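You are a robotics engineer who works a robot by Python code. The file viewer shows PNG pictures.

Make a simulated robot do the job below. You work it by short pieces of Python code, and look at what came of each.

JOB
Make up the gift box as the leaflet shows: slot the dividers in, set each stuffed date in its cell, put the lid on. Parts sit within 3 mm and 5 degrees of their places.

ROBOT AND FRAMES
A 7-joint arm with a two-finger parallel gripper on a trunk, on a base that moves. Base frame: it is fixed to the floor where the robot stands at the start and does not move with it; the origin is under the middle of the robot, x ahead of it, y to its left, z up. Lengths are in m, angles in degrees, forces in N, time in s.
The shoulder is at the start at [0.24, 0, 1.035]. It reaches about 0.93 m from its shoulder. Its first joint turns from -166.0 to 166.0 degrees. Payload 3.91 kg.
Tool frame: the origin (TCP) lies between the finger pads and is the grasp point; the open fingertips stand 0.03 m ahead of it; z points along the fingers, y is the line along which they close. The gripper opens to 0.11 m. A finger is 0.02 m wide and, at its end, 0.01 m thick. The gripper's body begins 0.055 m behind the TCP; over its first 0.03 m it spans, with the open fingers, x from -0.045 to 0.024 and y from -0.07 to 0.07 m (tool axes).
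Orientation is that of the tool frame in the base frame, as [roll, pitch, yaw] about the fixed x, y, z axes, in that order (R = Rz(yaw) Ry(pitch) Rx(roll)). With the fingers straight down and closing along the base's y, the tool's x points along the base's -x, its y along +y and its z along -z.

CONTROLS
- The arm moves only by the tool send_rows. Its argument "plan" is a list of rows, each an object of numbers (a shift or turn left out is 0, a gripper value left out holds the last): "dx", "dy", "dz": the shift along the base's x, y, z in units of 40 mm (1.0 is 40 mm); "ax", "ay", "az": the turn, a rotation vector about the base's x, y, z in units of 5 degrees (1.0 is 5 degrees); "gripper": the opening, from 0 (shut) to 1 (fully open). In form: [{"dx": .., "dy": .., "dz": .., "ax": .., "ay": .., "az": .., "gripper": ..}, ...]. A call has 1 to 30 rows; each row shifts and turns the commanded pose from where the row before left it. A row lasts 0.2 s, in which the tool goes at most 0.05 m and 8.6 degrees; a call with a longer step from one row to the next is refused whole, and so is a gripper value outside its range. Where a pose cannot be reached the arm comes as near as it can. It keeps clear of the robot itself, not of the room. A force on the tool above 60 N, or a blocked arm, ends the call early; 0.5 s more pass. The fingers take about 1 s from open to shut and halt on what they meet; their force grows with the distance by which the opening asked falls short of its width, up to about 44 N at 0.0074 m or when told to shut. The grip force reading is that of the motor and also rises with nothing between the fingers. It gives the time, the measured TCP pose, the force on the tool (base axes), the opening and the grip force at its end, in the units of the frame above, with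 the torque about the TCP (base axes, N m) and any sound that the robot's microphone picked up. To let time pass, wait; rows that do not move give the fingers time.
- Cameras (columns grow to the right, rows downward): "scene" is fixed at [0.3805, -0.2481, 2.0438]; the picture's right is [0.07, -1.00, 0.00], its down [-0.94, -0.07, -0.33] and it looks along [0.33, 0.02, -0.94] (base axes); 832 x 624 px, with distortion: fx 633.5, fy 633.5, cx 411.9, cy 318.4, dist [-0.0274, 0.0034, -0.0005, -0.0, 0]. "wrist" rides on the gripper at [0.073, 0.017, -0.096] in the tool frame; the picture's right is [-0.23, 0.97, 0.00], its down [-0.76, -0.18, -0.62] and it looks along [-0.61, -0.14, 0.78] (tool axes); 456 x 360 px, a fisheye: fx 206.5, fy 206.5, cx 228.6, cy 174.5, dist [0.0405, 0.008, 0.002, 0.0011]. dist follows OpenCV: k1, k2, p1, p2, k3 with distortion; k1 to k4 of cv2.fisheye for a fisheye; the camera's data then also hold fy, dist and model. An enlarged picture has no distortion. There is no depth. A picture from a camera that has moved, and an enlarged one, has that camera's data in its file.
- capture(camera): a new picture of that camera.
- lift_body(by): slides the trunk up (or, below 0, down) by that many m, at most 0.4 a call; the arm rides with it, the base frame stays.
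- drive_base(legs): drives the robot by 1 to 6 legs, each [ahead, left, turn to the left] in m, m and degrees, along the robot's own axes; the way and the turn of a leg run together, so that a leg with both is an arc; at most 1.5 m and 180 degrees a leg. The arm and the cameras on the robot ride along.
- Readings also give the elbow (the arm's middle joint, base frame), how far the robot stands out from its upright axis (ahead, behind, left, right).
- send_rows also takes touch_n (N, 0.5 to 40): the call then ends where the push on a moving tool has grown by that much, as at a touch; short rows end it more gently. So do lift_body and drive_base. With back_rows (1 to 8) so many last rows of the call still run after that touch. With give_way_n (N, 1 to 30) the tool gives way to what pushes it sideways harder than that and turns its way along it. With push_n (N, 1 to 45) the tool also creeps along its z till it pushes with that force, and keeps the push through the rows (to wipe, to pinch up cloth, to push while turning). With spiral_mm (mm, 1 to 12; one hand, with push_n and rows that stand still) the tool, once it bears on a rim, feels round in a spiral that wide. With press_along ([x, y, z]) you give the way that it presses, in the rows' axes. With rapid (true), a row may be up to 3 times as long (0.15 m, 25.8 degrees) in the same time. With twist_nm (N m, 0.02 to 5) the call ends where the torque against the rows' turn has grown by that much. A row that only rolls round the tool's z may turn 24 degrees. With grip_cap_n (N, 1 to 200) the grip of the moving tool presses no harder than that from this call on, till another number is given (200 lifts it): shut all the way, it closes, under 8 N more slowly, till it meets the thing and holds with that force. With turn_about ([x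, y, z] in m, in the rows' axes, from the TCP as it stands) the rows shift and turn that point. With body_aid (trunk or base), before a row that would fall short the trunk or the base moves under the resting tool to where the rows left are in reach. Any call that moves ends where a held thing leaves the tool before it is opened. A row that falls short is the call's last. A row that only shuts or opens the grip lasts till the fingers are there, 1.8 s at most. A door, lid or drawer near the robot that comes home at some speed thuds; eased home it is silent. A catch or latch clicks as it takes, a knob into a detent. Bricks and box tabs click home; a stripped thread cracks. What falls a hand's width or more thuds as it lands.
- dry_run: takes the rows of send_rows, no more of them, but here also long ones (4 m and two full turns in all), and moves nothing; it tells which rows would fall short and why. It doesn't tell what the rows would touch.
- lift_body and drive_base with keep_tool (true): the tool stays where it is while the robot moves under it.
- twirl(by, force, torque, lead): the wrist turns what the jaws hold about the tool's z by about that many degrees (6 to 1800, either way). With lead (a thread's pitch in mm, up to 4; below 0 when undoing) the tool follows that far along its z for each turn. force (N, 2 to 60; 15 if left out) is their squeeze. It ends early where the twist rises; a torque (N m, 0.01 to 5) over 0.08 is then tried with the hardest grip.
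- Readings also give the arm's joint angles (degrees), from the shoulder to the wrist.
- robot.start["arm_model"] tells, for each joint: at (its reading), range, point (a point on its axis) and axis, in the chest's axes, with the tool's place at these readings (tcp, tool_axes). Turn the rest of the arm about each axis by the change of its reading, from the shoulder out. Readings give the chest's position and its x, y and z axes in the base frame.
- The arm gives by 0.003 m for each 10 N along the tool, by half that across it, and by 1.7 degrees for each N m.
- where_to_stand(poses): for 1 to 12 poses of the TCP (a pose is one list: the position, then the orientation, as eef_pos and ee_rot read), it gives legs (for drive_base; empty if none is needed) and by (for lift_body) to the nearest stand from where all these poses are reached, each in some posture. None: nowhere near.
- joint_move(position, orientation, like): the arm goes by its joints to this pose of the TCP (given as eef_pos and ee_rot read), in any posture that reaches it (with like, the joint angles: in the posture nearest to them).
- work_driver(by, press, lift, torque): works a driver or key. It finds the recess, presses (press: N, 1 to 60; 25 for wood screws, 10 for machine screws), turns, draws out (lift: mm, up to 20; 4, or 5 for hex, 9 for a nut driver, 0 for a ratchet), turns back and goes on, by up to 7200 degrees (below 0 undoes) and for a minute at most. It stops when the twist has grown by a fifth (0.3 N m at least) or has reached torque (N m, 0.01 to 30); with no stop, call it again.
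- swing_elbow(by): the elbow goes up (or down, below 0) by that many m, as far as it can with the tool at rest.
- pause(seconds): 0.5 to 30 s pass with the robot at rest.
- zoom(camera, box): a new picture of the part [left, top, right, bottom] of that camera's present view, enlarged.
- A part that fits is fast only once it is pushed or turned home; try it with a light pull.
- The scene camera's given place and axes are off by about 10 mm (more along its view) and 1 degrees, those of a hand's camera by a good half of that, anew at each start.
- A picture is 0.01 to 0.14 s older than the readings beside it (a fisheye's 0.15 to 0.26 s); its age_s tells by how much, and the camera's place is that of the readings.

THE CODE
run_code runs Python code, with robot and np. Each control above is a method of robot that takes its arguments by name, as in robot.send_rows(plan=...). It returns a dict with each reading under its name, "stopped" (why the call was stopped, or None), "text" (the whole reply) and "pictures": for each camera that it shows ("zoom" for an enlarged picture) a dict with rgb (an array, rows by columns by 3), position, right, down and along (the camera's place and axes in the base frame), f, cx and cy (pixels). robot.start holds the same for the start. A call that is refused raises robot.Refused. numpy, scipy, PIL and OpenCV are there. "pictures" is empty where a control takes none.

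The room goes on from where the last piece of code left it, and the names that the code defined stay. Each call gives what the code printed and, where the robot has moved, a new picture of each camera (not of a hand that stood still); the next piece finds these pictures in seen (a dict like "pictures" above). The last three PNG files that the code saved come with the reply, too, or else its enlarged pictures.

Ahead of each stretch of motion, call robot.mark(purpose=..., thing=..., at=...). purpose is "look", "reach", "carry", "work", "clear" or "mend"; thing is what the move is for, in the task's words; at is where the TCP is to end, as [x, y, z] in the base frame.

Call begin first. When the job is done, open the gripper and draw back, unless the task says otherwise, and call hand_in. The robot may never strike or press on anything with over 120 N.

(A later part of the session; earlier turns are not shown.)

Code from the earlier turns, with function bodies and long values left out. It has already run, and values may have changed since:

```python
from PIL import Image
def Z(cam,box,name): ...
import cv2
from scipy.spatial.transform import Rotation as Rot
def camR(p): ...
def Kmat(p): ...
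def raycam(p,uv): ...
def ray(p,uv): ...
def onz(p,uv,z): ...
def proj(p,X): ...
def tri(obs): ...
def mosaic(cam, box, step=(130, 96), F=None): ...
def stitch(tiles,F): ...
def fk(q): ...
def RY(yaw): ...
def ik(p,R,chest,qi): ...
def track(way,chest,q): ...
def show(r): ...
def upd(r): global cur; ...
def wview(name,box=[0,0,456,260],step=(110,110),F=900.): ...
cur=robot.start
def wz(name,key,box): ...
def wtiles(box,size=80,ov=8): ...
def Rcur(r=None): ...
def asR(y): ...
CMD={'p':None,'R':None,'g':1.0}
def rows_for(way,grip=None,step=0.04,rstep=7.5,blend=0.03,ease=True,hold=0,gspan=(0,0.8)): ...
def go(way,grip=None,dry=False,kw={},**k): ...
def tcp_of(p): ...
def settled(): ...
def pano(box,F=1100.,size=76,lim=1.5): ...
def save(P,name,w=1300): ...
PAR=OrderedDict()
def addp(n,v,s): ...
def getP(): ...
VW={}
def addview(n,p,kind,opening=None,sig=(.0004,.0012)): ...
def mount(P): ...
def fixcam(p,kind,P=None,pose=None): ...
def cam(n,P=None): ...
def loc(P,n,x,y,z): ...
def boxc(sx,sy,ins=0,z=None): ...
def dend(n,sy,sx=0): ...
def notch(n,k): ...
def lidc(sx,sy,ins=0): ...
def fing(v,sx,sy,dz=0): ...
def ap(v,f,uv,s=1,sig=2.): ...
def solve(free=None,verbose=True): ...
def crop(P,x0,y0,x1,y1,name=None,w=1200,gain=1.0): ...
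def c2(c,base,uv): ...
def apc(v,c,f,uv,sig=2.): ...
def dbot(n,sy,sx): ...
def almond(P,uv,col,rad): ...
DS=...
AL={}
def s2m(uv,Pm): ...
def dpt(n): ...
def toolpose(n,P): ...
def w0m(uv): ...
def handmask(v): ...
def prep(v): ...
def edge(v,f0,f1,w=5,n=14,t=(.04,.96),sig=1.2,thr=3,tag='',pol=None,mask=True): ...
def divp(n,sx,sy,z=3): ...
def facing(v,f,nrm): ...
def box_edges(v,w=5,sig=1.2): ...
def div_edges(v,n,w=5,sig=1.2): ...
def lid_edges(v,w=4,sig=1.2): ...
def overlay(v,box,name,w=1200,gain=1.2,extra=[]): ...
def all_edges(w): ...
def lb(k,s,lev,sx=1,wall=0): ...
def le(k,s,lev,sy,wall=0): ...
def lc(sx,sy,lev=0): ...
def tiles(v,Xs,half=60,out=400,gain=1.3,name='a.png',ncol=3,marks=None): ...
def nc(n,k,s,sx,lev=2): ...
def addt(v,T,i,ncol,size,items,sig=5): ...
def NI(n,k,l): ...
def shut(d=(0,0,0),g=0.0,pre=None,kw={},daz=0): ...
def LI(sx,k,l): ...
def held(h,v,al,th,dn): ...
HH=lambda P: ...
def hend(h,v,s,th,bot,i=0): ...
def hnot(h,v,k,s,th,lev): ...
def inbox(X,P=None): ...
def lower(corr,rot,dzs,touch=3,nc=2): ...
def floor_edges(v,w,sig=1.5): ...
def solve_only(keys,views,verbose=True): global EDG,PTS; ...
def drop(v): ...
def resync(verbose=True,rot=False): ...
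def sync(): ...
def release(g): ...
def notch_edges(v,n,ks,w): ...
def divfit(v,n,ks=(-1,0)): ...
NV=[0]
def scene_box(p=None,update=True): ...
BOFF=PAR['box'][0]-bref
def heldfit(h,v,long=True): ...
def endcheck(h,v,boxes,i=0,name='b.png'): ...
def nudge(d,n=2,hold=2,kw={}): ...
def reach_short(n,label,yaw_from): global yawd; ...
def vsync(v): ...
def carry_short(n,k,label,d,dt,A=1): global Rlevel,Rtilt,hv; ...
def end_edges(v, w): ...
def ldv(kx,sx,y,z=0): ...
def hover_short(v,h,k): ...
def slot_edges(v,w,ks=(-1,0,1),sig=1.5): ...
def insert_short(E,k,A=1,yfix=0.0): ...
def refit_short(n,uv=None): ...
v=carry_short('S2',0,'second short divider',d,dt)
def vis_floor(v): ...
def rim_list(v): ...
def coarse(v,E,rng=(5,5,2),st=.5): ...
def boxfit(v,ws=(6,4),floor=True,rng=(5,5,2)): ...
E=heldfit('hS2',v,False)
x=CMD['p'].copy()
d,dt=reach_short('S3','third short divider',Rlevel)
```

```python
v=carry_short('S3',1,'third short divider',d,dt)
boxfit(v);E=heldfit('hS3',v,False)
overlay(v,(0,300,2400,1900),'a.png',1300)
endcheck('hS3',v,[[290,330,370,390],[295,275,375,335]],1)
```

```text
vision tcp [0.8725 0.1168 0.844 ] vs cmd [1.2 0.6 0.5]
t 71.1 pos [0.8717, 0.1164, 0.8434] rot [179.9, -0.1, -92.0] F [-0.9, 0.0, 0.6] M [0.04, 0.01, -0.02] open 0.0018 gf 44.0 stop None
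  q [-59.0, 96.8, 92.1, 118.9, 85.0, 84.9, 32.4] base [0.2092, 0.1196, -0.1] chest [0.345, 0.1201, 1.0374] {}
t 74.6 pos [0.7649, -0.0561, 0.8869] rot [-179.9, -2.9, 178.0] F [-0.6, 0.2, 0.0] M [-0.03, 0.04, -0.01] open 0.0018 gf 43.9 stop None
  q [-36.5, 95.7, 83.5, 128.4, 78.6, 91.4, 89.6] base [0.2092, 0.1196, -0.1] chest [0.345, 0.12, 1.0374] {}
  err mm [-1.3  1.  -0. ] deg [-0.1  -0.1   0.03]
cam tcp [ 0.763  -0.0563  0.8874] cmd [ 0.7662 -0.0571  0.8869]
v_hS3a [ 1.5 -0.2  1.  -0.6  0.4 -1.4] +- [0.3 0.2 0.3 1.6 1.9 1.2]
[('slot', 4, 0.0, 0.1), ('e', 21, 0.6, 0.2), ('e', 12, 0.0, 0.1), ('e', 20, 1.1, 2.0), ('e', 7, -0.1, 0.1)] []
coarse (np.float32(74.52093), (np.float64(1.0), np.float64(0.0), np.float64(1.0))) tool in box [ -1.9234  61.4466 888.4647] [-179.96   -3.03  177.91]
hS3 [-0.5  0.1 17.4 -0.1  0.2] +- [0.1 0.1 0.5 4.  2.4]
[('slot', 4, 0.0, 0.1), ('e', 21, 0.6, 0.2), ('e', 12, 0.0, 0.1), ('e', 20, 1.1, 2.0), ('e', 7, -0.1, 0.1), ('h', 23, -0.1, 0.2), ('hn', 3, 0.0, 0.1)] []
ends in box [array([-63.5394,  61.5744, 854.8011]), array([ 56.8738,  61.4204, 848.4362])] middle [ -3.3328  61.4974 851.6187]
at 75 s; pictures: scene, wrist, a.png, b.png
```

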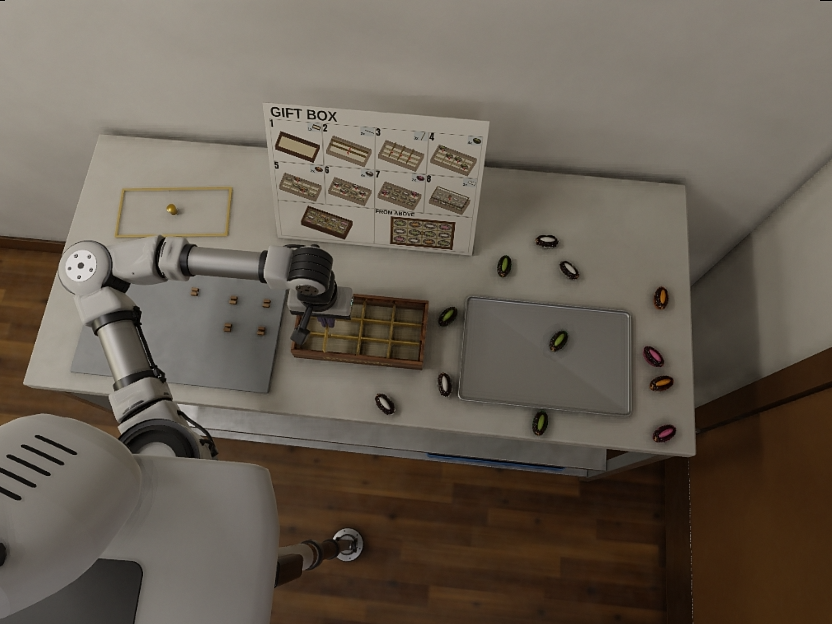

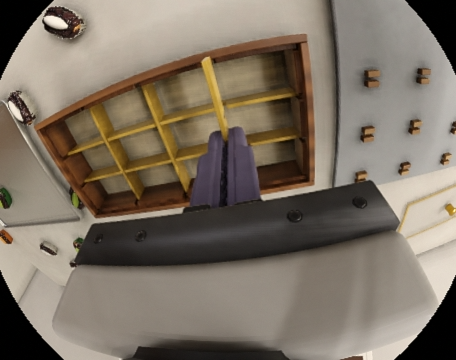

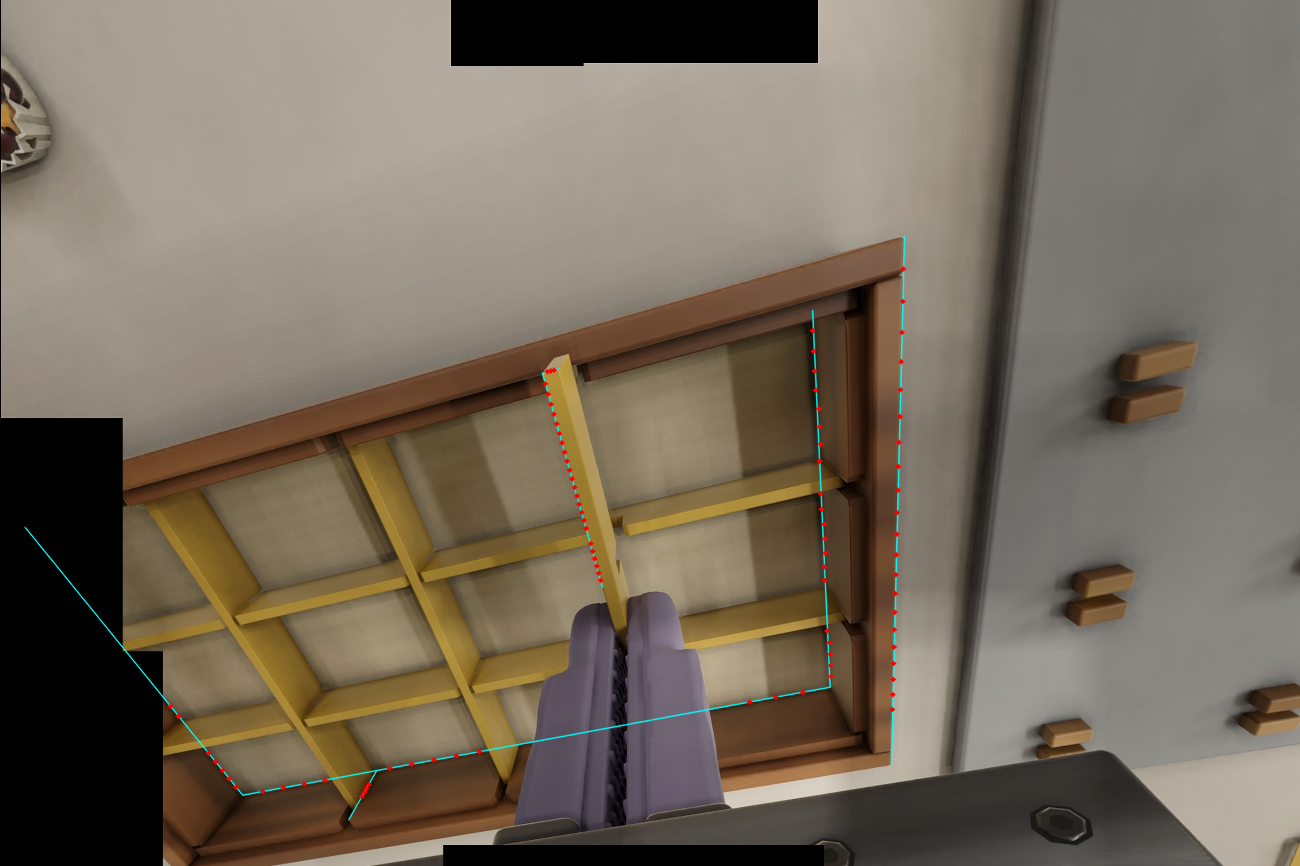

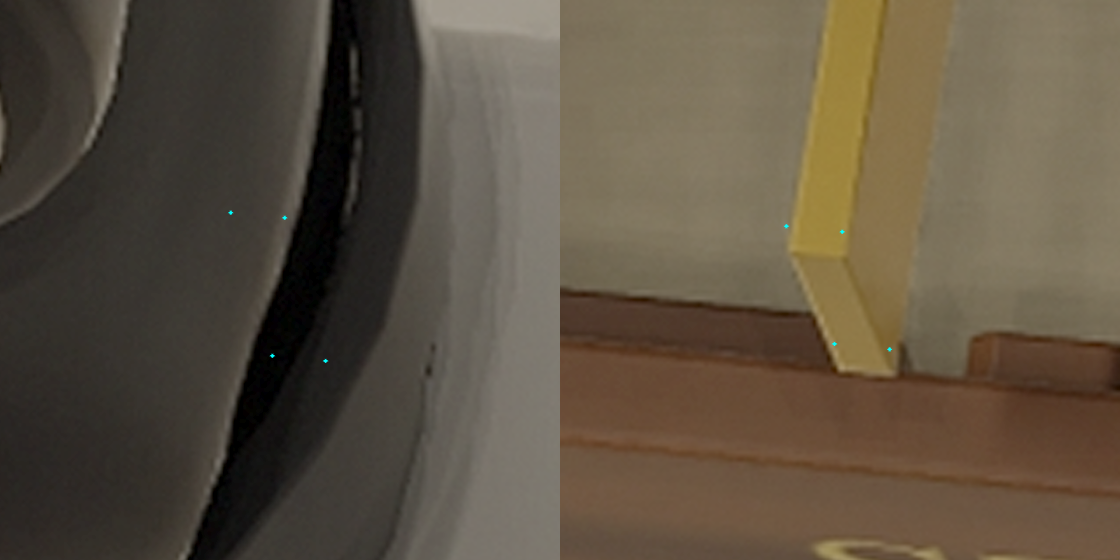

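```python
def rim_list(v):
    P=getP();cb=inbox(cam(v)['position']);o=[]
    for a,b,i,s in [((1,1),(1,-1),0,1),((-1,-1),(-1,1),0,-1),((1,-1),(-1,-1),1,-1),((-1,1),(1,1),1,1)]:
        out=cb[i]*s-P['boxd'][i]/2
        if out<0.003: o.append((boxc(*a),boxc(*b)))
        else: o.append((boxc(*a,z='zt'),boxc(*b,z='zt')))
    return o
boxfit(v);E=heldfit('hS3',v,False)
endcheck('hS3',v,[[290,330,370,390],[295,275,375,335]],1)
```

```text
v_hS3a [ 1.5 -0.2  1.1 -0.5  0.5 -1.4] +- [0.1 0.2 0.2 1.5 1.7 0.7]
[('slot', 5, -0.1, 0.2), ('e', 16, -0.0, 0.2), ('e', 21, 0.7, 0.2), ('e', 12, 0.0, 0.1), ('e', 19, 1.1, 2.0), ('e', 7, -0.1, 0.1)] []
coarse (np.float32(98.62913), (np.float64(1.5), np.float64(0.0), np.float64(1.0))) tool in box [ -1.9192  61.4368 888.4774] [-179.97   -3.04  177.91]
hS3 [-0.5  0.1 17.4 -0.1  0.2] +- [0.1 0.1 0.5 4.  2.4]
[('slot', 5, -0.1, 0.2), ('e', 16, -0.0, 0.2), ('e', 21, 0.7, 0.2), ('e', 12, 0.0, 0.1), ('e', 19, 1.1, 2.0), ('e', 7, -0.1, 0.1), ('h', 23, -0.1, 0.2), ('hn', 3, 0.0, 0.1)] []
ends in box [array([-63.5387,  61.5683, 854.8193]), array([ 56.8739,  61.4104, 848.4446])] middle [ -3.3324  61.4893 851.6319]
at 75 s; pictures: b.png
```

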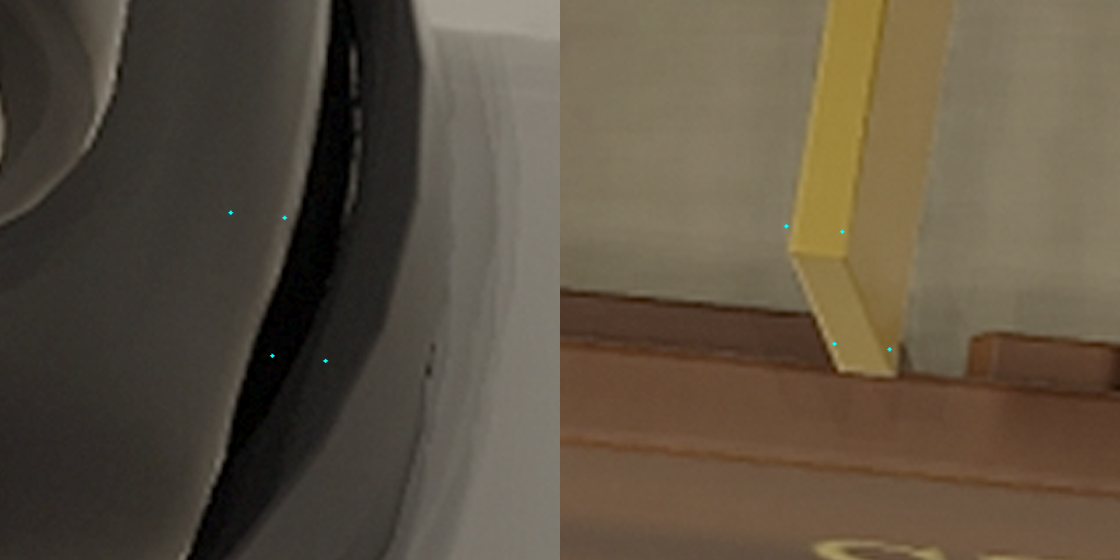

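```python
P=getP();cs=np.array([hend('hS3',v,1,th,b,1)(P) for th in(1,-1) for b in(0,1)])
tiles(v,[cs[0]],70,600,1.3,'a.png',1,cs)
p=robot.zoom(camera='scene',box=[285,325,365,385])['pictures']['zoom'];c=fixcam(p,'s')
mk=np.array([boxc(-1,1)(P),boxc(-1,1,z='zt')(P),boxc(-1,1,1)(P)]+[loc(P,'box',-P['boxd'][0]/2+i*P['boxd'][3],y,P['boxd'][2]) for y in(.1,.08,.04) for i in(0,1)]+list(cs))
tiles(c,[loc(P,'box',-.06,.085,.84)],230,900,1.4,'b.png',1,mk)
```

```text
at 75 s; pictures: a.png, b.png
```

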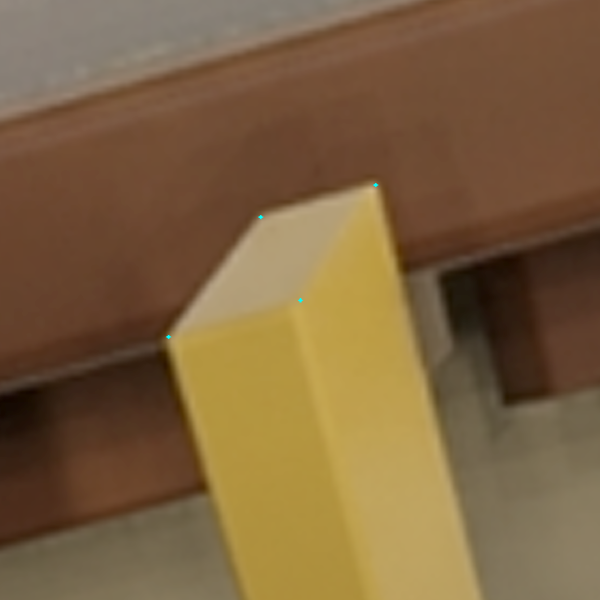

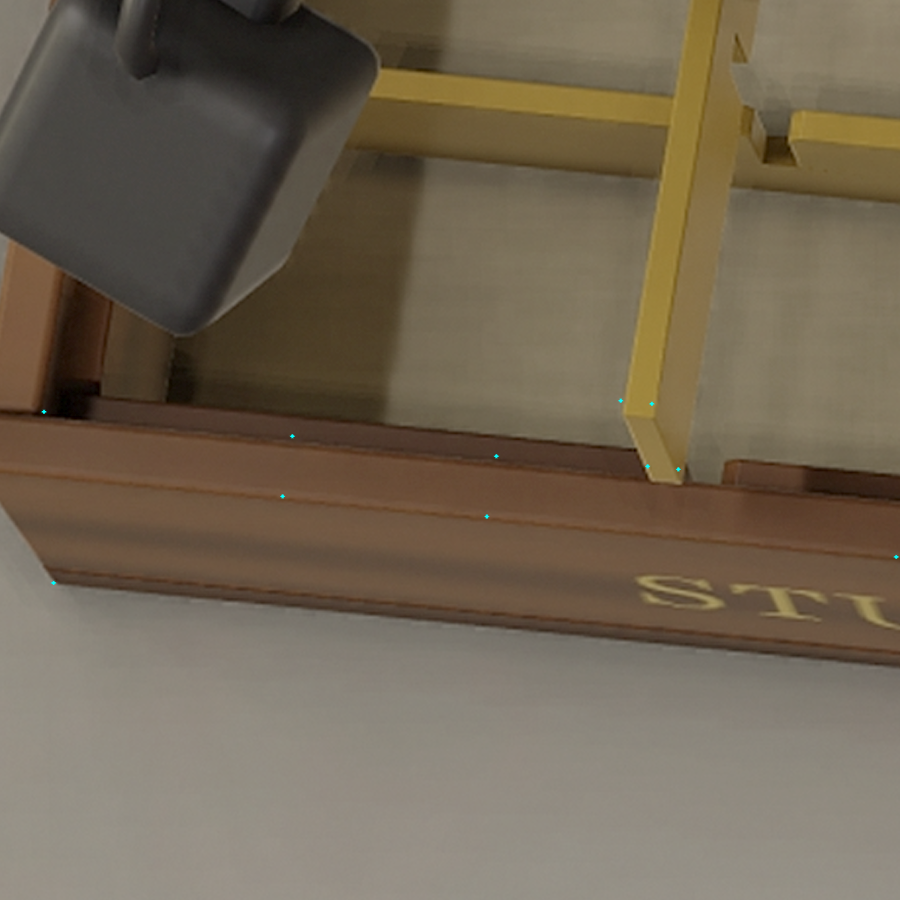

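```python
vsync(v);CMD['p'][2]-=.001
E2=[e-np.array([0.1,0,1.8]) for e in E]
r=insert_short(E2,1,1,0)
```

```text
vision tcp [ 0.7645 -0.0565  0.8885] vs cmd [-1.7  0.6  1.6]
t 77.8 pos [0.7689, -0.0568, 0.8711] rot [-179.8, -1.1, 178.0] F [-1.0, 0.7, 0.3] M [0.01, 0.06, -0.01] open 0.0018 gf 43.8 stop stopped in row 13: the force on the tool changed by as much as was asked; the commanded pose now lies on the row's line, as far along as the tool got
  q [-36.5, 95.1, 85.7, 129.0, 82.3, 89.9, 89.3] base [0.2092, 0.1196, -0.1] chest [0.3449, 0.12, 1.0374] {}
rows done 13 of 26
cam tcp [ 0.7693 -0.0565  0.8715] cmd [ 0.7665 -0.0571  0.8693]
at 78 s; pictures: scene, wrist, b.png
```

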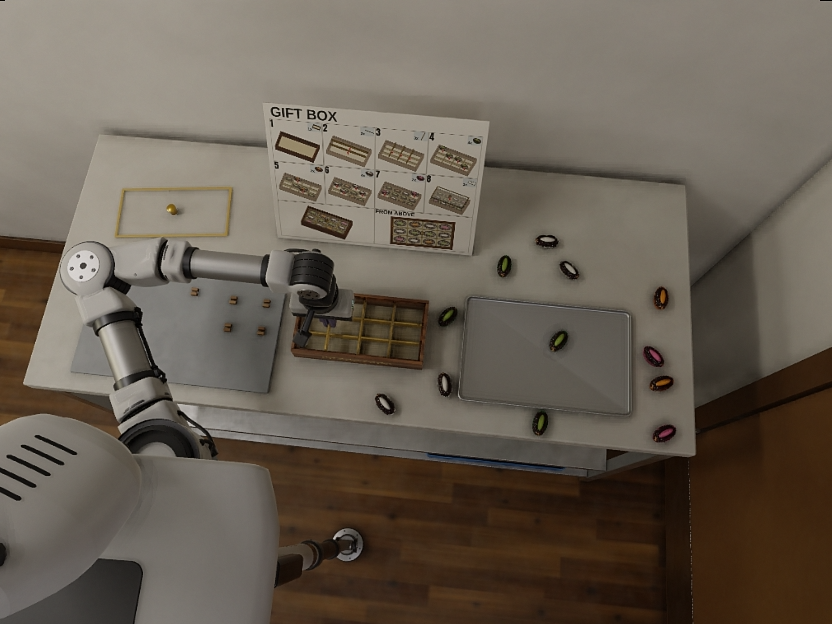

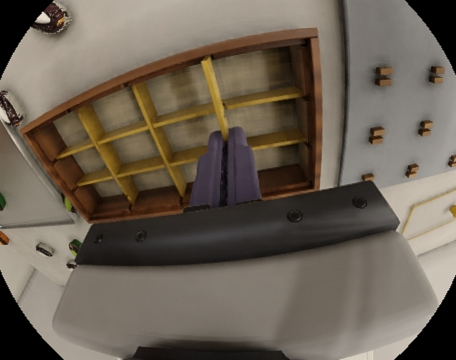

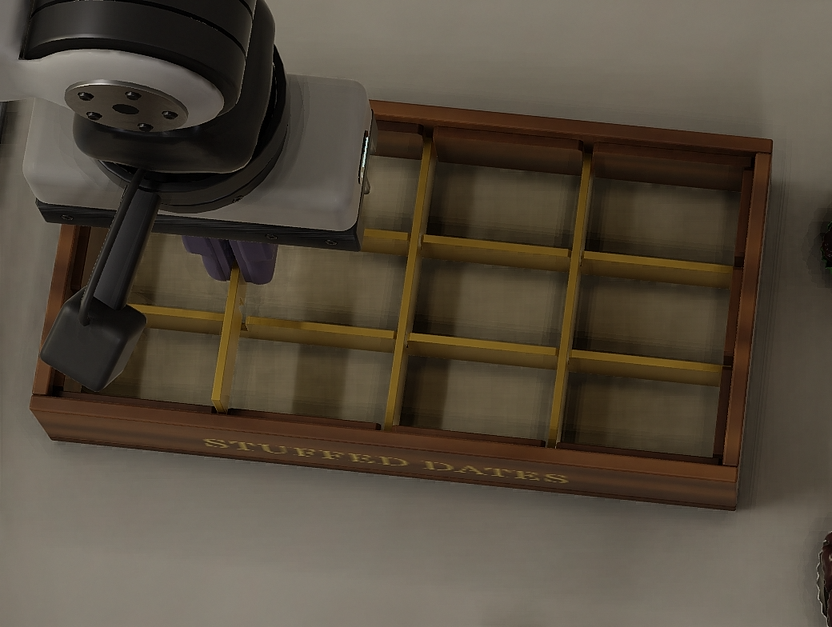

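```python
v='hS3b';hover_short(v,'hS3',1)
b0=PAR['box'][0].copy()
S=robot.zoom(camera='scene',box=[285,275,440,391])['pictures']['zoom']
NV[0]+=1;sv='s%d'%NV[0];addview(sv,S,'s')
for w in(8,3):
    drop(sv);edge(sv,boxc(1,1),boxc(1,-1),w,n=24,t=(.45,.96),tag='back',pol=[.3,.5,.8]);edge(sv,boxc(1,-1),boxc(-1,-1),w,tag='right',pol=[.3,.5,.8]);edge(sv,boxc(-1,1,z='zt'),boxc(-1,-1,z='zt'),w,n=24,sig=2,tag='front');solve_only(['box'],[sv],verbose=False)
PAR['box'][0]+=BOFF;print('box moved',(PAR['box'][0]-b0)*1000)
boxfit(v);E=heldfit('hS3',v,False)
P=getP();cs=np.array([hend('hS3',v,1,th,b,1)(P) for th in(1,-1) for b in(0,1)])
tiles(v,[cs[0]],90,700,1.3,'a.png',1,cs)
endcheck('hS3',v,[[290,330,370,390],[295,275,375,335]],1)
```

```text
cam tcp [ 0.7693 -0.0565  0.8715] cmd [ 0.7665 -0.0571  0.8713]
box moved [ 1.0107 -0.3125 -4.997 ]
v_hS3b [-0.8 -0.9  0.8 -0.7  1.1 -1.9] +- [0.1 0.2 0.2 1.4 1.7 0.7]
[('slot', 3, 0.0, 0.0), ('e', 15, -0.0, 0.1), ('e', 19, 0.4, 0.3), ('e', 12, -0.1, 0.1), ('e', 18, 0.8, 2.1), ('e', 5, 0.0, 0.1)] []
coarse (np.float32(87.11708), (np.float64(-0.5), np.float64(-1.0), np.float64(1.0))) tool in box [  0.7965  60.9584 872.3008] [-179.8    -1.14  177.99]
hS3 [-0.5  0.1 17.4 -0.2  0.6] +- [0.1 0.1 0.5 4.  2.4]
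[('slot', 3, 0.0, 0.0), ('e', 15, -0.0, 0.1), ('e', 19, 0.4, 0.3), ('e', 12, -0.1, 0.1), ('e', 18, 0.8, 2.1), ('e', 5, 0.0, 0.1), ('h', 24, -0.1, 0.2), ('hn', 3, 0.0, 0.3)] []
ends in box [array([-59.6972,  60.6265, 836.6009]), array([ 60.8595,  61.1959, 834.2308])] middle [  0.5812  60.9112 835.4159]
at 78 s; pictures: a.png, b.png
```

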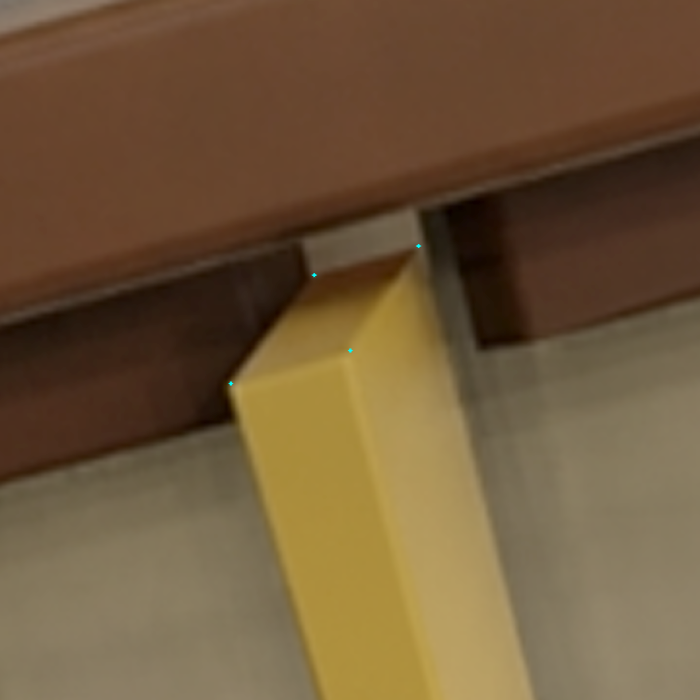

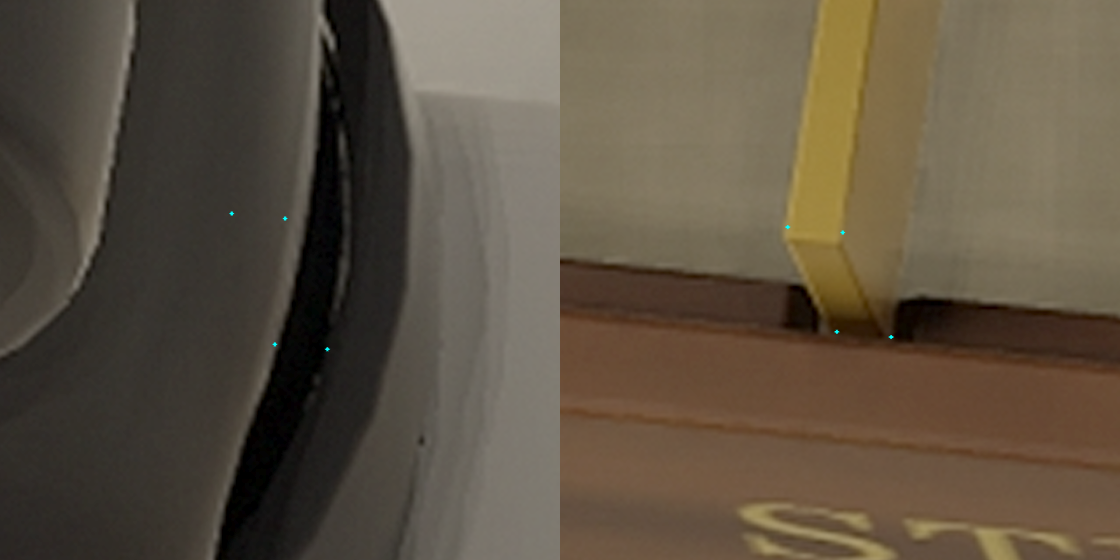

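```python
vsync(v);CMD['p'][2]-=.0007
r=lower((-1.1,0),(0,-1.1,0),[1.2,1.2]+[1.7]*4+[3.8]*4+[1.3]*5,touch=5)
CMD['R']=Rlevel
S=robot.zoom(camera='scene',box=[285,275,440,391])['pictures']['zoom'];save(S,'b.png')
```

```text
vision tcp [ 0.7685 -0.0574  0.8723] vs cmd [ 2.  -0.2  1. ]
t 81.4 pos [0.767, -0.0578, 0.8443] rot [179.9, 0.2, 178.0] F [-0.5, -0.4, 1.1] M [0.01, 0.02, 0.03] open 0.0018 gf 44.1 stop stopped in row 15: the force on the tool changed by as much as was asked; the commanded pose now lies on the row's line, as far along as the tool got
  q [-36.3, 93.8, 89.6, 130.4, 87.0, 87.8, 88.1] base [0.2092, 0.1196, -0.1] chest [0.345, 0.1201, 1.0374] {}
  cam tcp [ 0.7662 -0.0564  0.8439] [-179.98    0.16  178.  ] mean vs cmd mm [-0.9  0.4  3.4] deg [-0.02  0.94  0.03] | eef-cam [ 0.8 -1.4  0.4]
at 81 s; pictures: scene, wrist, b.png
```

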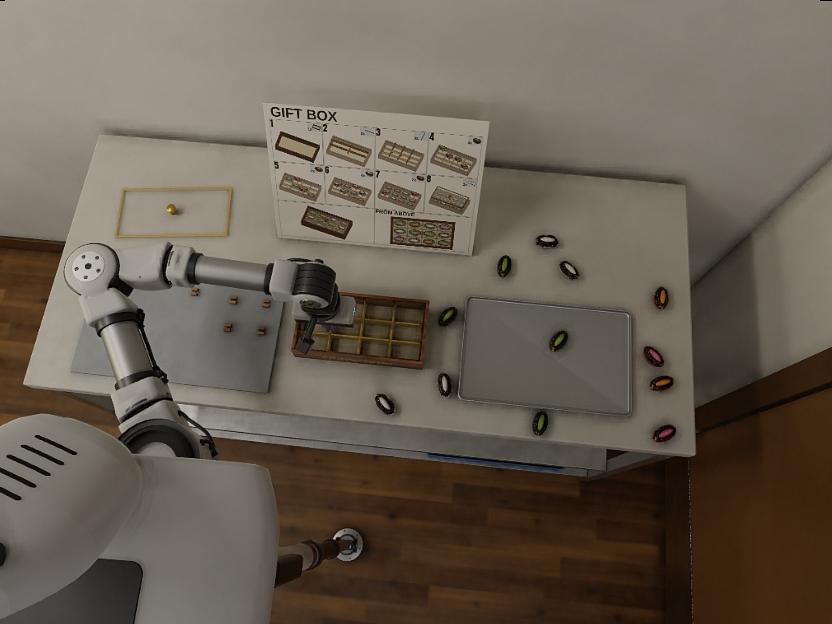

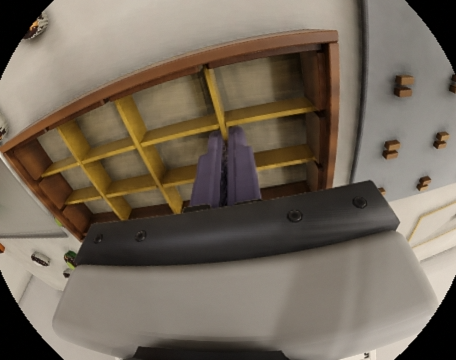

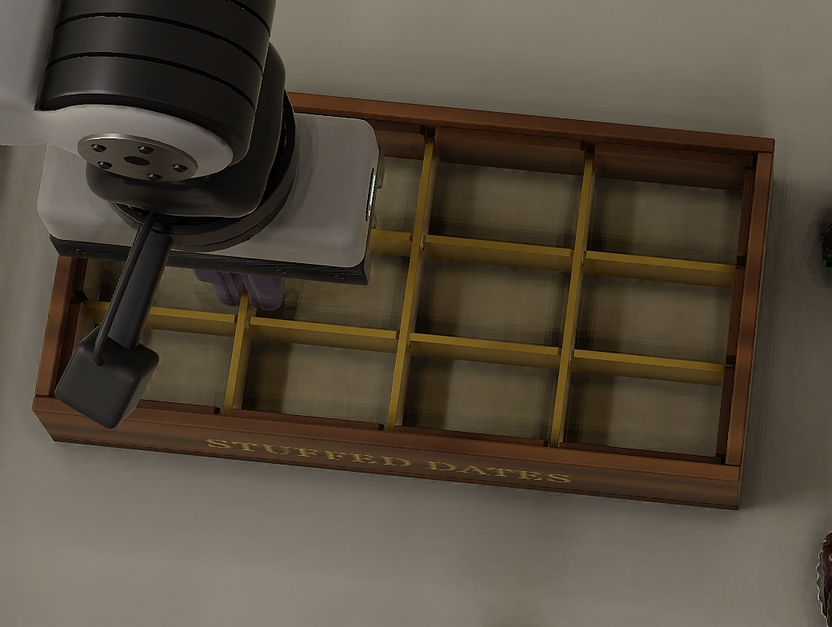

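```python
def lookat(c,X,span=.075,out=450,gain=1.4):
    o=np.array(c['position']);a=np.array(X)-o;D=np.linalg.norm(a);a/=D
    rt=np.cross(a,[0,0,1.]);rt/=np.linalg.norm(rt);dn=np.cross(a,rt);f=out*D/span
    n=dict(position=o,right=rt,down=dn,along=a,f=f,cx=out/2,cy=out/2)
    uu,vv=np.meshgrid(np.arange(out),np.arange(out));d=np.c_[(uu.ravel()-out/2)/f,(vv.ravel()-out/2)/f,np.ones(out*out)]@camR(n).T
    U=proj(c,o+d).astype(np.float32).reshape(out,out,2)
    im=cv2.remap(c['rgb'],U[...,0],U[...,1],cv2.INTER_CUBIC);n['rgb']=(255*(im/255.)**(1/gain)).astype(np.uint8);n['elev']=np.degrees(np.arcsin(-a[2]));return n
P=getP()
def dc(n,z=.812): return np.r_[P['d'+n],z]
LV=[(v_,n,lookat(cam(v_),dc(n))) for v_,n in [('W5','W4'),('hS1a','W3'),('hS1a','G2'),('W1','P2'),('W1','G4'),('W1','W4')]]
print([(a,b,round(c['elev'])) for a,b,c in LV])
ims=[c['rgb'] for _,_,c in LV];Image.fromarray(np.vstack([np.hstack(ims[:3]),np.hstack(ims[3:])])).save('a.png')
p=robot.zoom(camera='scene',box=[386,212,460,254])['pictures']['zoom'];save(crop(p,0,0,832,627,None,1248,1.5),'b.png')
```

```text
[('W5', 'W4', 49), ('hS1a', 'W3', 53), ('hS1a', 'G2', 47), ('W1', 'P2', 36), ('W1', 'G4', 50), ('W1', 'W4', 81)]
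at 81 s; pictures: a.png, b.png
```

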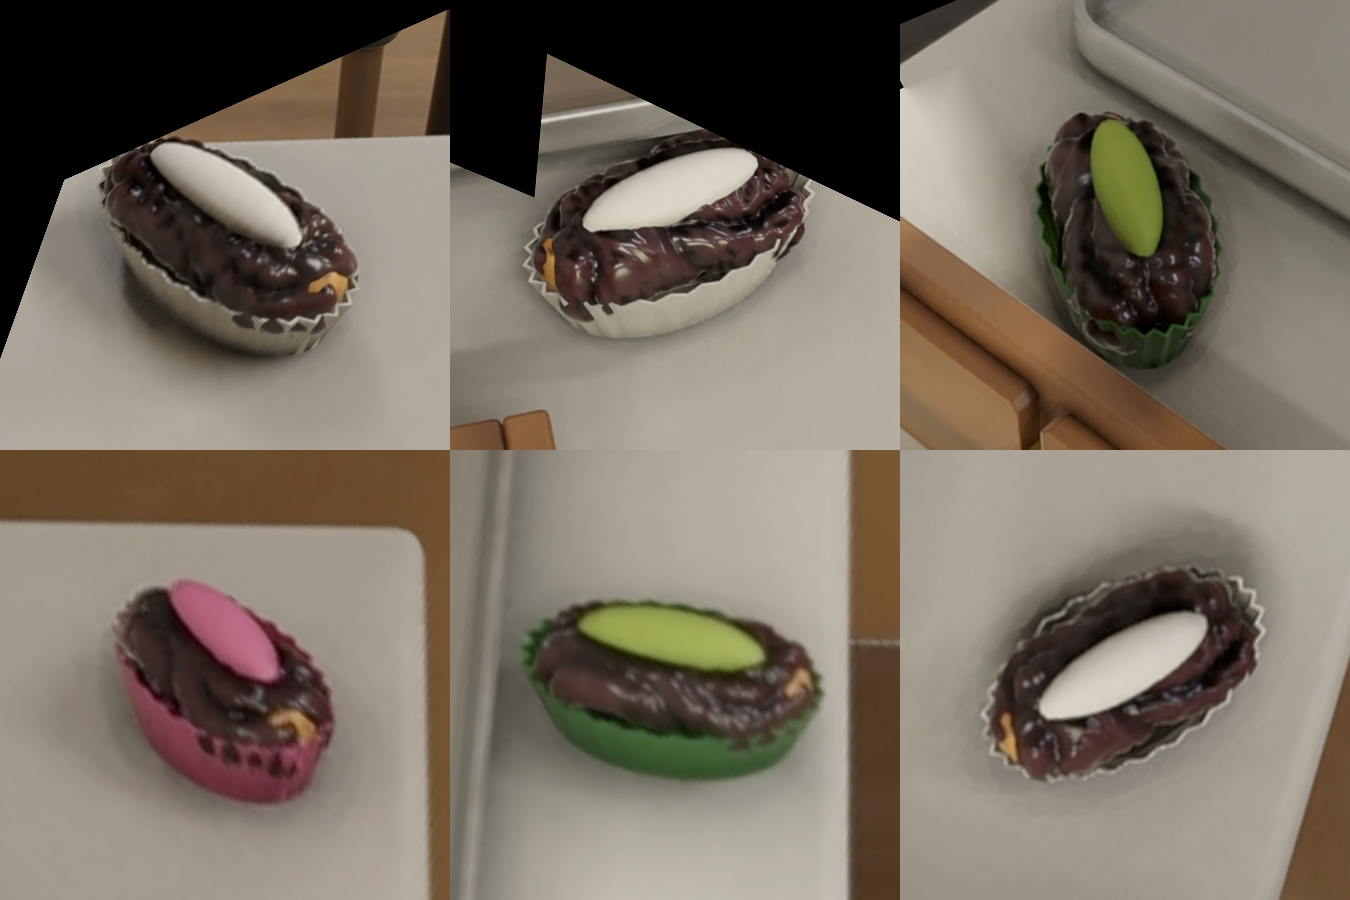

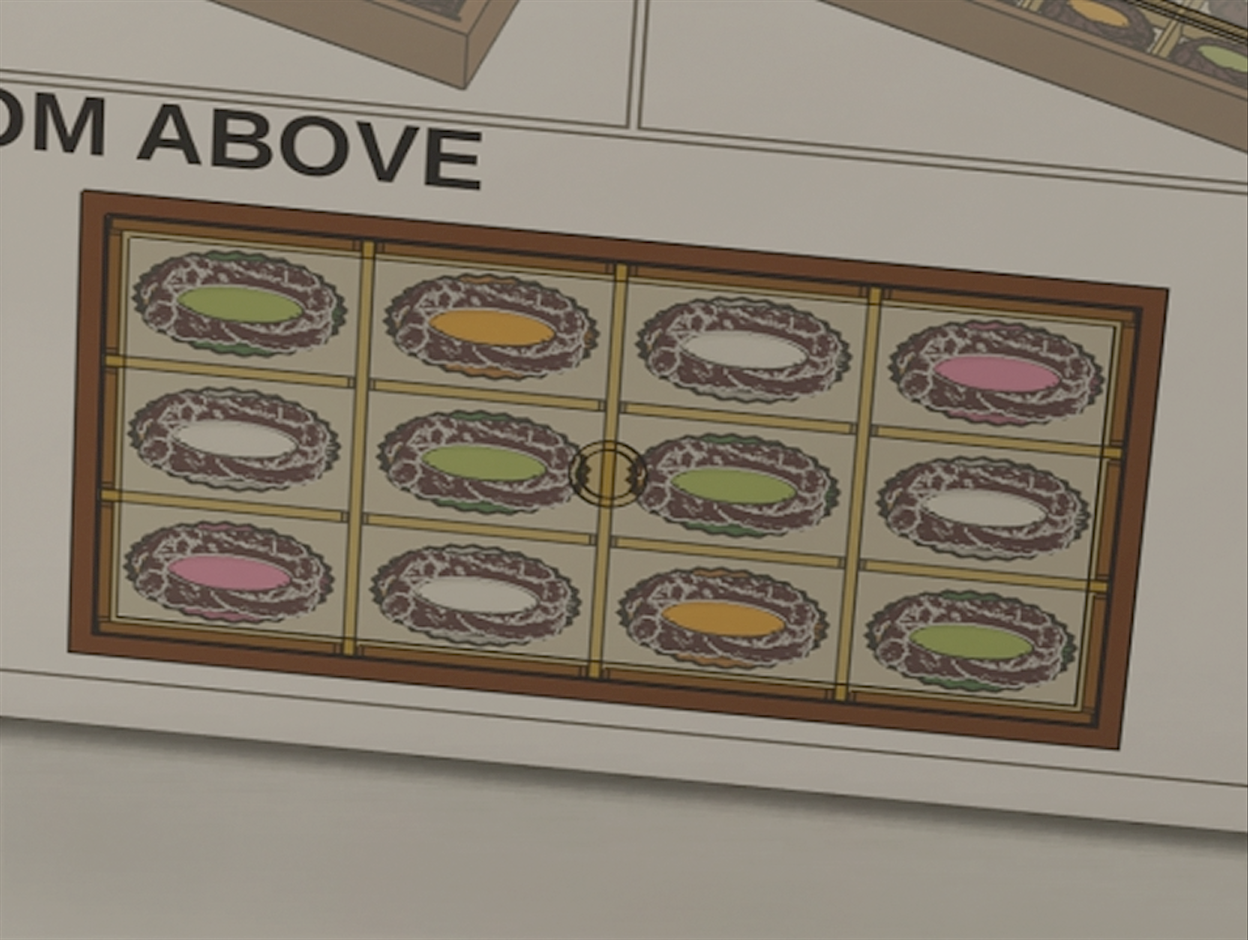

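```python
def rectify(c,O,ex,ey,ur,vr,ppm=14,gain=1.6,grid=5):
    us=np.arange(ur[0],ur[1],1/ppm);vs=np.arange(vr[0],vr[1],1/ppm);uu,vv=np.meshgrid(us,vs)
    X=O+np.outer(uu.ravel(),ex)/1000+np.outer(vv.ravel(),ey)/1000
    U=proj(c,X).astype(np.float32).reshape(len(vs),len(us),2)
    im=cv2.remap(c['rgb'],U[...,0],U[...,1],cv2.INTER_CUBIC);im=(255*(im/255.)**(1/gain)).astype(np.uint8)
    if grid:
        for u in np.arange(np.ceil(ur[0]/grid)*grid,ur[1],grid):
            i=int(round((u-ur[0])*ppm));im[::4,min(i,im.shape[1]-1)]=(0,255,255) if u==0 else (255,255,255);cv2.putText(im,'%d'%u,(i+2,12),0,.4,(255,255,0))
        for u in np.arange(np.ceil(vr[0]/grid)*grid,vr[1],grid):
            i=int(round((u-vr[0])*ppm));im[min(i,im.shape[0]-1),::4]=(0,255,255) if u==0 else (255,255,255);cv2.putText(im,'%d'%u,(2,i-2),0,.4,(255,255,0))
    return im
P=getP();x,R=toolpose('W7',P)
im=rectify(cam('W7'),x+R@[.0097,0,0],R[:,1],R[:,2],(-36,36),(-15,36),16)
Image.fromarray(im).save('a.png')
# date outline: rim and base ellipses drawn over the close views
def date_dir(n,c=None,e=None,z=None):
    if c is None: Pm,e,cs=AL[n];c=fixcam(Pm,'s')
    t=np.linspace(0,2*np.pi,60,endpoint=False);a=np.radians(e[2])
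    uv=np.array(e[0])+np.c_[e[1][0]/2*np.cos(t),e[1][1]/2*np.sin(t)]@np.array([[np.cos(a),np.sin(a)],[-np.sin(a),np.cos(a)]])
    X=onz(c,uv,z if z is not None else getP()['za'][0]+(.003 if n=='G3' else 0))[:,:2];m=X.mean(0);w,V=np.linalg.eigh(np.cov((X-m).T))
    return m,np.degrees(np.arctan2(V[1,1],V[0,1]))%180,np.sqrt(2*w)*2
STEM=dict(G1=170,G2=-45,G3=143,G4=170,W1=88,W2=225,W3=5,W4=37,O1=178,O2=103,P1=222,P2=115);DD={}
for n in DS:
    m,a,sz=date_dir(n);a=STEM[n]+(a-STEM[n]+90)%180-90;DD[n]=(m,a);print(n,m,round(a,1),sz*1000)
def ell(m,a,A,B,z):
    t=np.linspace(0,2*np.pi,80);u=np.array([np.cos(np.radians(a)),np.sin(np.radians(a))]);w=np.array([-u[1],u[0]])
    return np.c_[m+np.outer(A*np.cos(t),u)/1000+np.outer(B*np.sin(t),w)/1000,np.full(80,z)]
ims=[]
for v_,n,c in LV:
    im=c['rgb'].copy();m,a=DD[n];zt=P['zt'][0]
    for A,B,h,col in[(25.5,14.5,12,(0,255,255)),(21,11,0,(255,0,0)),(15.5,5,22.7,(0,0,255))]:
        cv2.polylines(im,[(proj(c,ell(m,a,A,B,zt+h/1000))*8).astype(np.int32)],True,col,1,cv2.LINE_AA,3)
    ims.append(im)
Image.fromarray(np.vstack([np.hstack(ims[:3]),np.hstack(ims[3:])])).save('b.png')
```

```text
G1 [ 0.9251 -0.4043] 168.9 [ 9.3404 30.3537]
G2 [ 0.8054 -0.2914] -38.4 [ 9.4439 30.4842]
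G3 [ 0.7669 -0.5168] 145.3 [ 9.5559 30.7146]
G4 [ 0.5985 -0.4808] 166.4 [ 9.4164 30.3342]
W1 [ 0.9889 -0.4941] 89.5 [10.596  30.1788]
W2 [ 0.925  -0.5412] 224.2 [10.1454 30.5891]
W3 [ 0.6628 -0.292 ] 11.0 [ 9.6747 30.6953]
W4 [ 0.6162 -0.177 ] 43.8 [ 9.7134 30.4694]
O1 [ 0.8745 -0.7316] 172.8 [ 9.8378 30.9002]
O2 [ 0.6932 -0.7216] 110.5 [ 9.8306 30.4854]
P1 [ 0.7474 -0.709 ] 221.4 [10.1744 30.5466]
P2 [ 0.5938 -0.7214] 119.8 [ 9.8292 30.6936]
at 81 s; pictures: a.png, b.png
```

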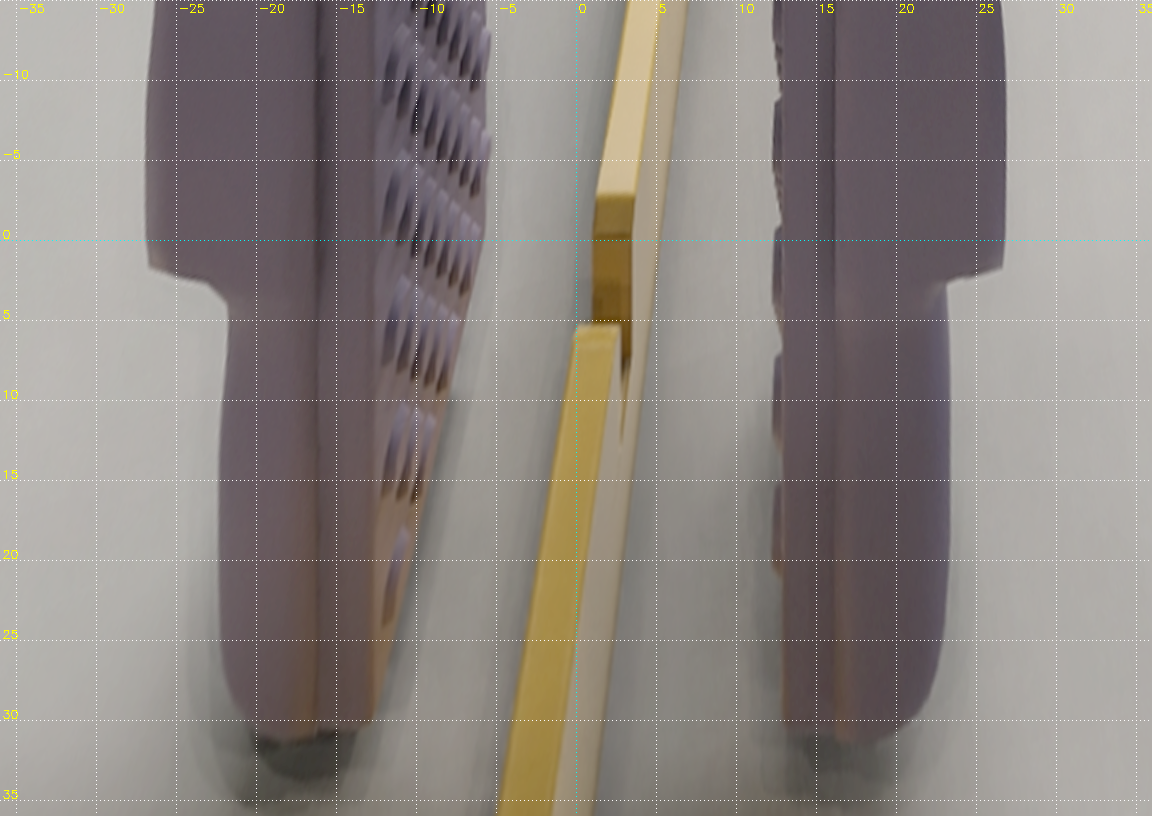

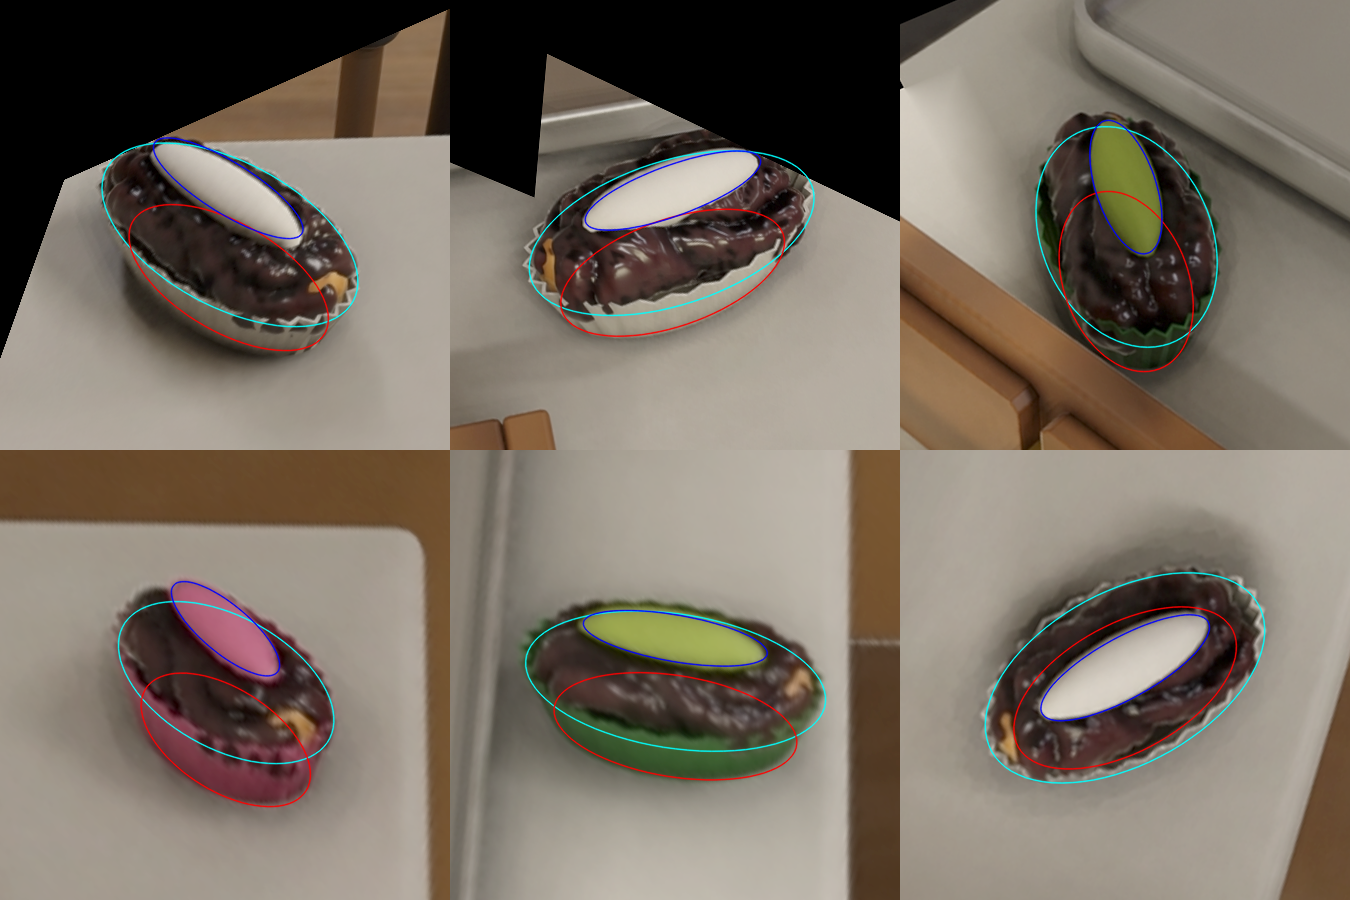

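```python
ZT=PAR['zt'][0][0];HA=0.0227
def fuse(k=0.3):
    p=robot.capture(camera='wrist')['pictures']['wrist'];x,R=tcp_of(p);m=(x+np.array(cur['eef_pos']))/2
    print('  reading-cmd mm',((m-CMD['p'])*1000).round(1),'rot',np.degrees((R*CMD['R'].inv()).as_rotvec()).round(2));CMD['p']=CMD['p']+(m-CMD['p'])*k*1.5;return R
def fitted_almond(c,X,col,z):
    uv=proj(c,X)[0];D=np.linalg.norm(X-c['position']);rad=int(c['f']*.026/D)
    e,cs=almond(c,uv,col,rad);m,a,sz=date_dir(None,c,e,z);return m,a,sz,e,cs
def see_date(n,zbase,name='a.png',X=None):
    "almond's place and heading as the wrist camera sees it, with the tool taken at CMD"
    R=tcp_of(robot.capture(camera='wrist')['pictures']['wrist'])[1]
    p=robot.zoom(camera='wrist',box=[180,88,276,184])['pictures']['zoom'];c=fixcam(p,'w',pose=(CMD['p'],R.as_matrix()))
    if X is None: X=np.r_[CMD['p'][:2],zbase+HA]
    m,a,sz,e,cs=fitted_almond(c,X,n[0],zbase+HA)
    yaw=R.as_euler('xyz',degrees=True)[2];da=(a-yaw+90)%180-90
    dt=R.inv().apply(np.r_[m,zbase+HA]-CMD['p'])
    im=c['rgb'].copy();cv2.ellipse(im,e,(0,255,255),1)
    for A,B,h,col in[(25.5,14.7,14,(255,255,0)),(21,11,0,(255,0,0))]: cv2.polylines(im,[(proj(c,ell(m,a,A,B,zbase+h/1000))*8).astype(np.int32)],True,col,1,cv2.LINE_AA,3)
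    Image.fromarray(cv2.resize((255*(im/255.)**(1/1.3)).astype(np.uint8),None,fx=1.6,fy=1.6,interpolation=cv2.INTER_CUBIC)).save(name)
    print('  almond',m,'in tool mm',(dt*1000).round(1),'turn',round(da,1),'size',(sz*1000).round(1));return m,da,dt
def ycur():
    return CMD['yaw']
def turn_way(y0,y1): return abs(y1-y0)>180
def reach_date(n,label,htip=0.0155,zlift=0.895,via=[]):
    m,a=DD[n];yaw=a+180;zb=ZT+(0.0025 if n=='G3' else 0);tgt=np.r_[m,zb+htip+.030];x=CMD['p'].copy();y0=CMD['yaw']
    robot.mark(purpose='reach',thing=label,at=[float(t) for t in tgt])
    way=[([x[0],x[1],max(zlift,x[2])],y0)]+via+[([m[0],m[1],0.89],yaw,turn_way(y0,yaw)),(tgt,yaw)]
    go(way,grip=0.40,blend=0.024,hold=2,gspan=(0.25,0.8));CMD['yaw']=yaw
    fuse();return see_date(n,zb)
x=CMD['p'].copy();CMD['yaw']=Rlevel.as_euler('xyz',degrees=True)[2]%360
robot.mark(purpose='clear',thing='third short divider',at=[x[0],x[1],0.895])
release(0.22)
m,da,dt=reach_date('G2','green date')
S=robot.zoom(camera='scene',box=[285,275,440,391])['pictures']['zoom'];save(S,'b.png')
```

```text
t 82.1 pos [0.767, -0.0577, 0.8443] rot [179.9, 0.2, 178.0] F [-1.0, -0.1, 0.9] M [0.03, 0.02, -0.01] open 0.024 gf 0.1 stop None
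  q [-36.3, 93.8, 89.6, 130.4, 87.0, 87.8, 88.1] base [0.2092, 0.1196, -0.1] chest [0.345, 0.1201, 1.0374] {}
t 84.6 pos [0.8046, -0.2905, 0.8444] rot [-179.8, 0.3, 141.6] F [-0.3, 0.3, 0.0] M [-0.02, 0.0, -0.03] open 0.044 gf 0.0 stop None
  q [2.1, 93.3, 91.3, 93.5, 86.9, 88.2, 122.8] base [0.2092, 0.1196, -0.1] chest [0.345, 0.12, 1.0374] {}
  err mm [-0.8  0.9  0. ] deg [-0.34 -0.11 -0.03]
  reading-cmd mm [-1.   0.3  0.3] rot [-0.31 -0.08 -0.04]
  almond [ 0.8056 -0.2906] in tool mm [ 0.   1.  22.9] turn -0.3 size [ 9.7 30.3]
at 85 s; pictures: scene, wrist, a.png, b.png
```

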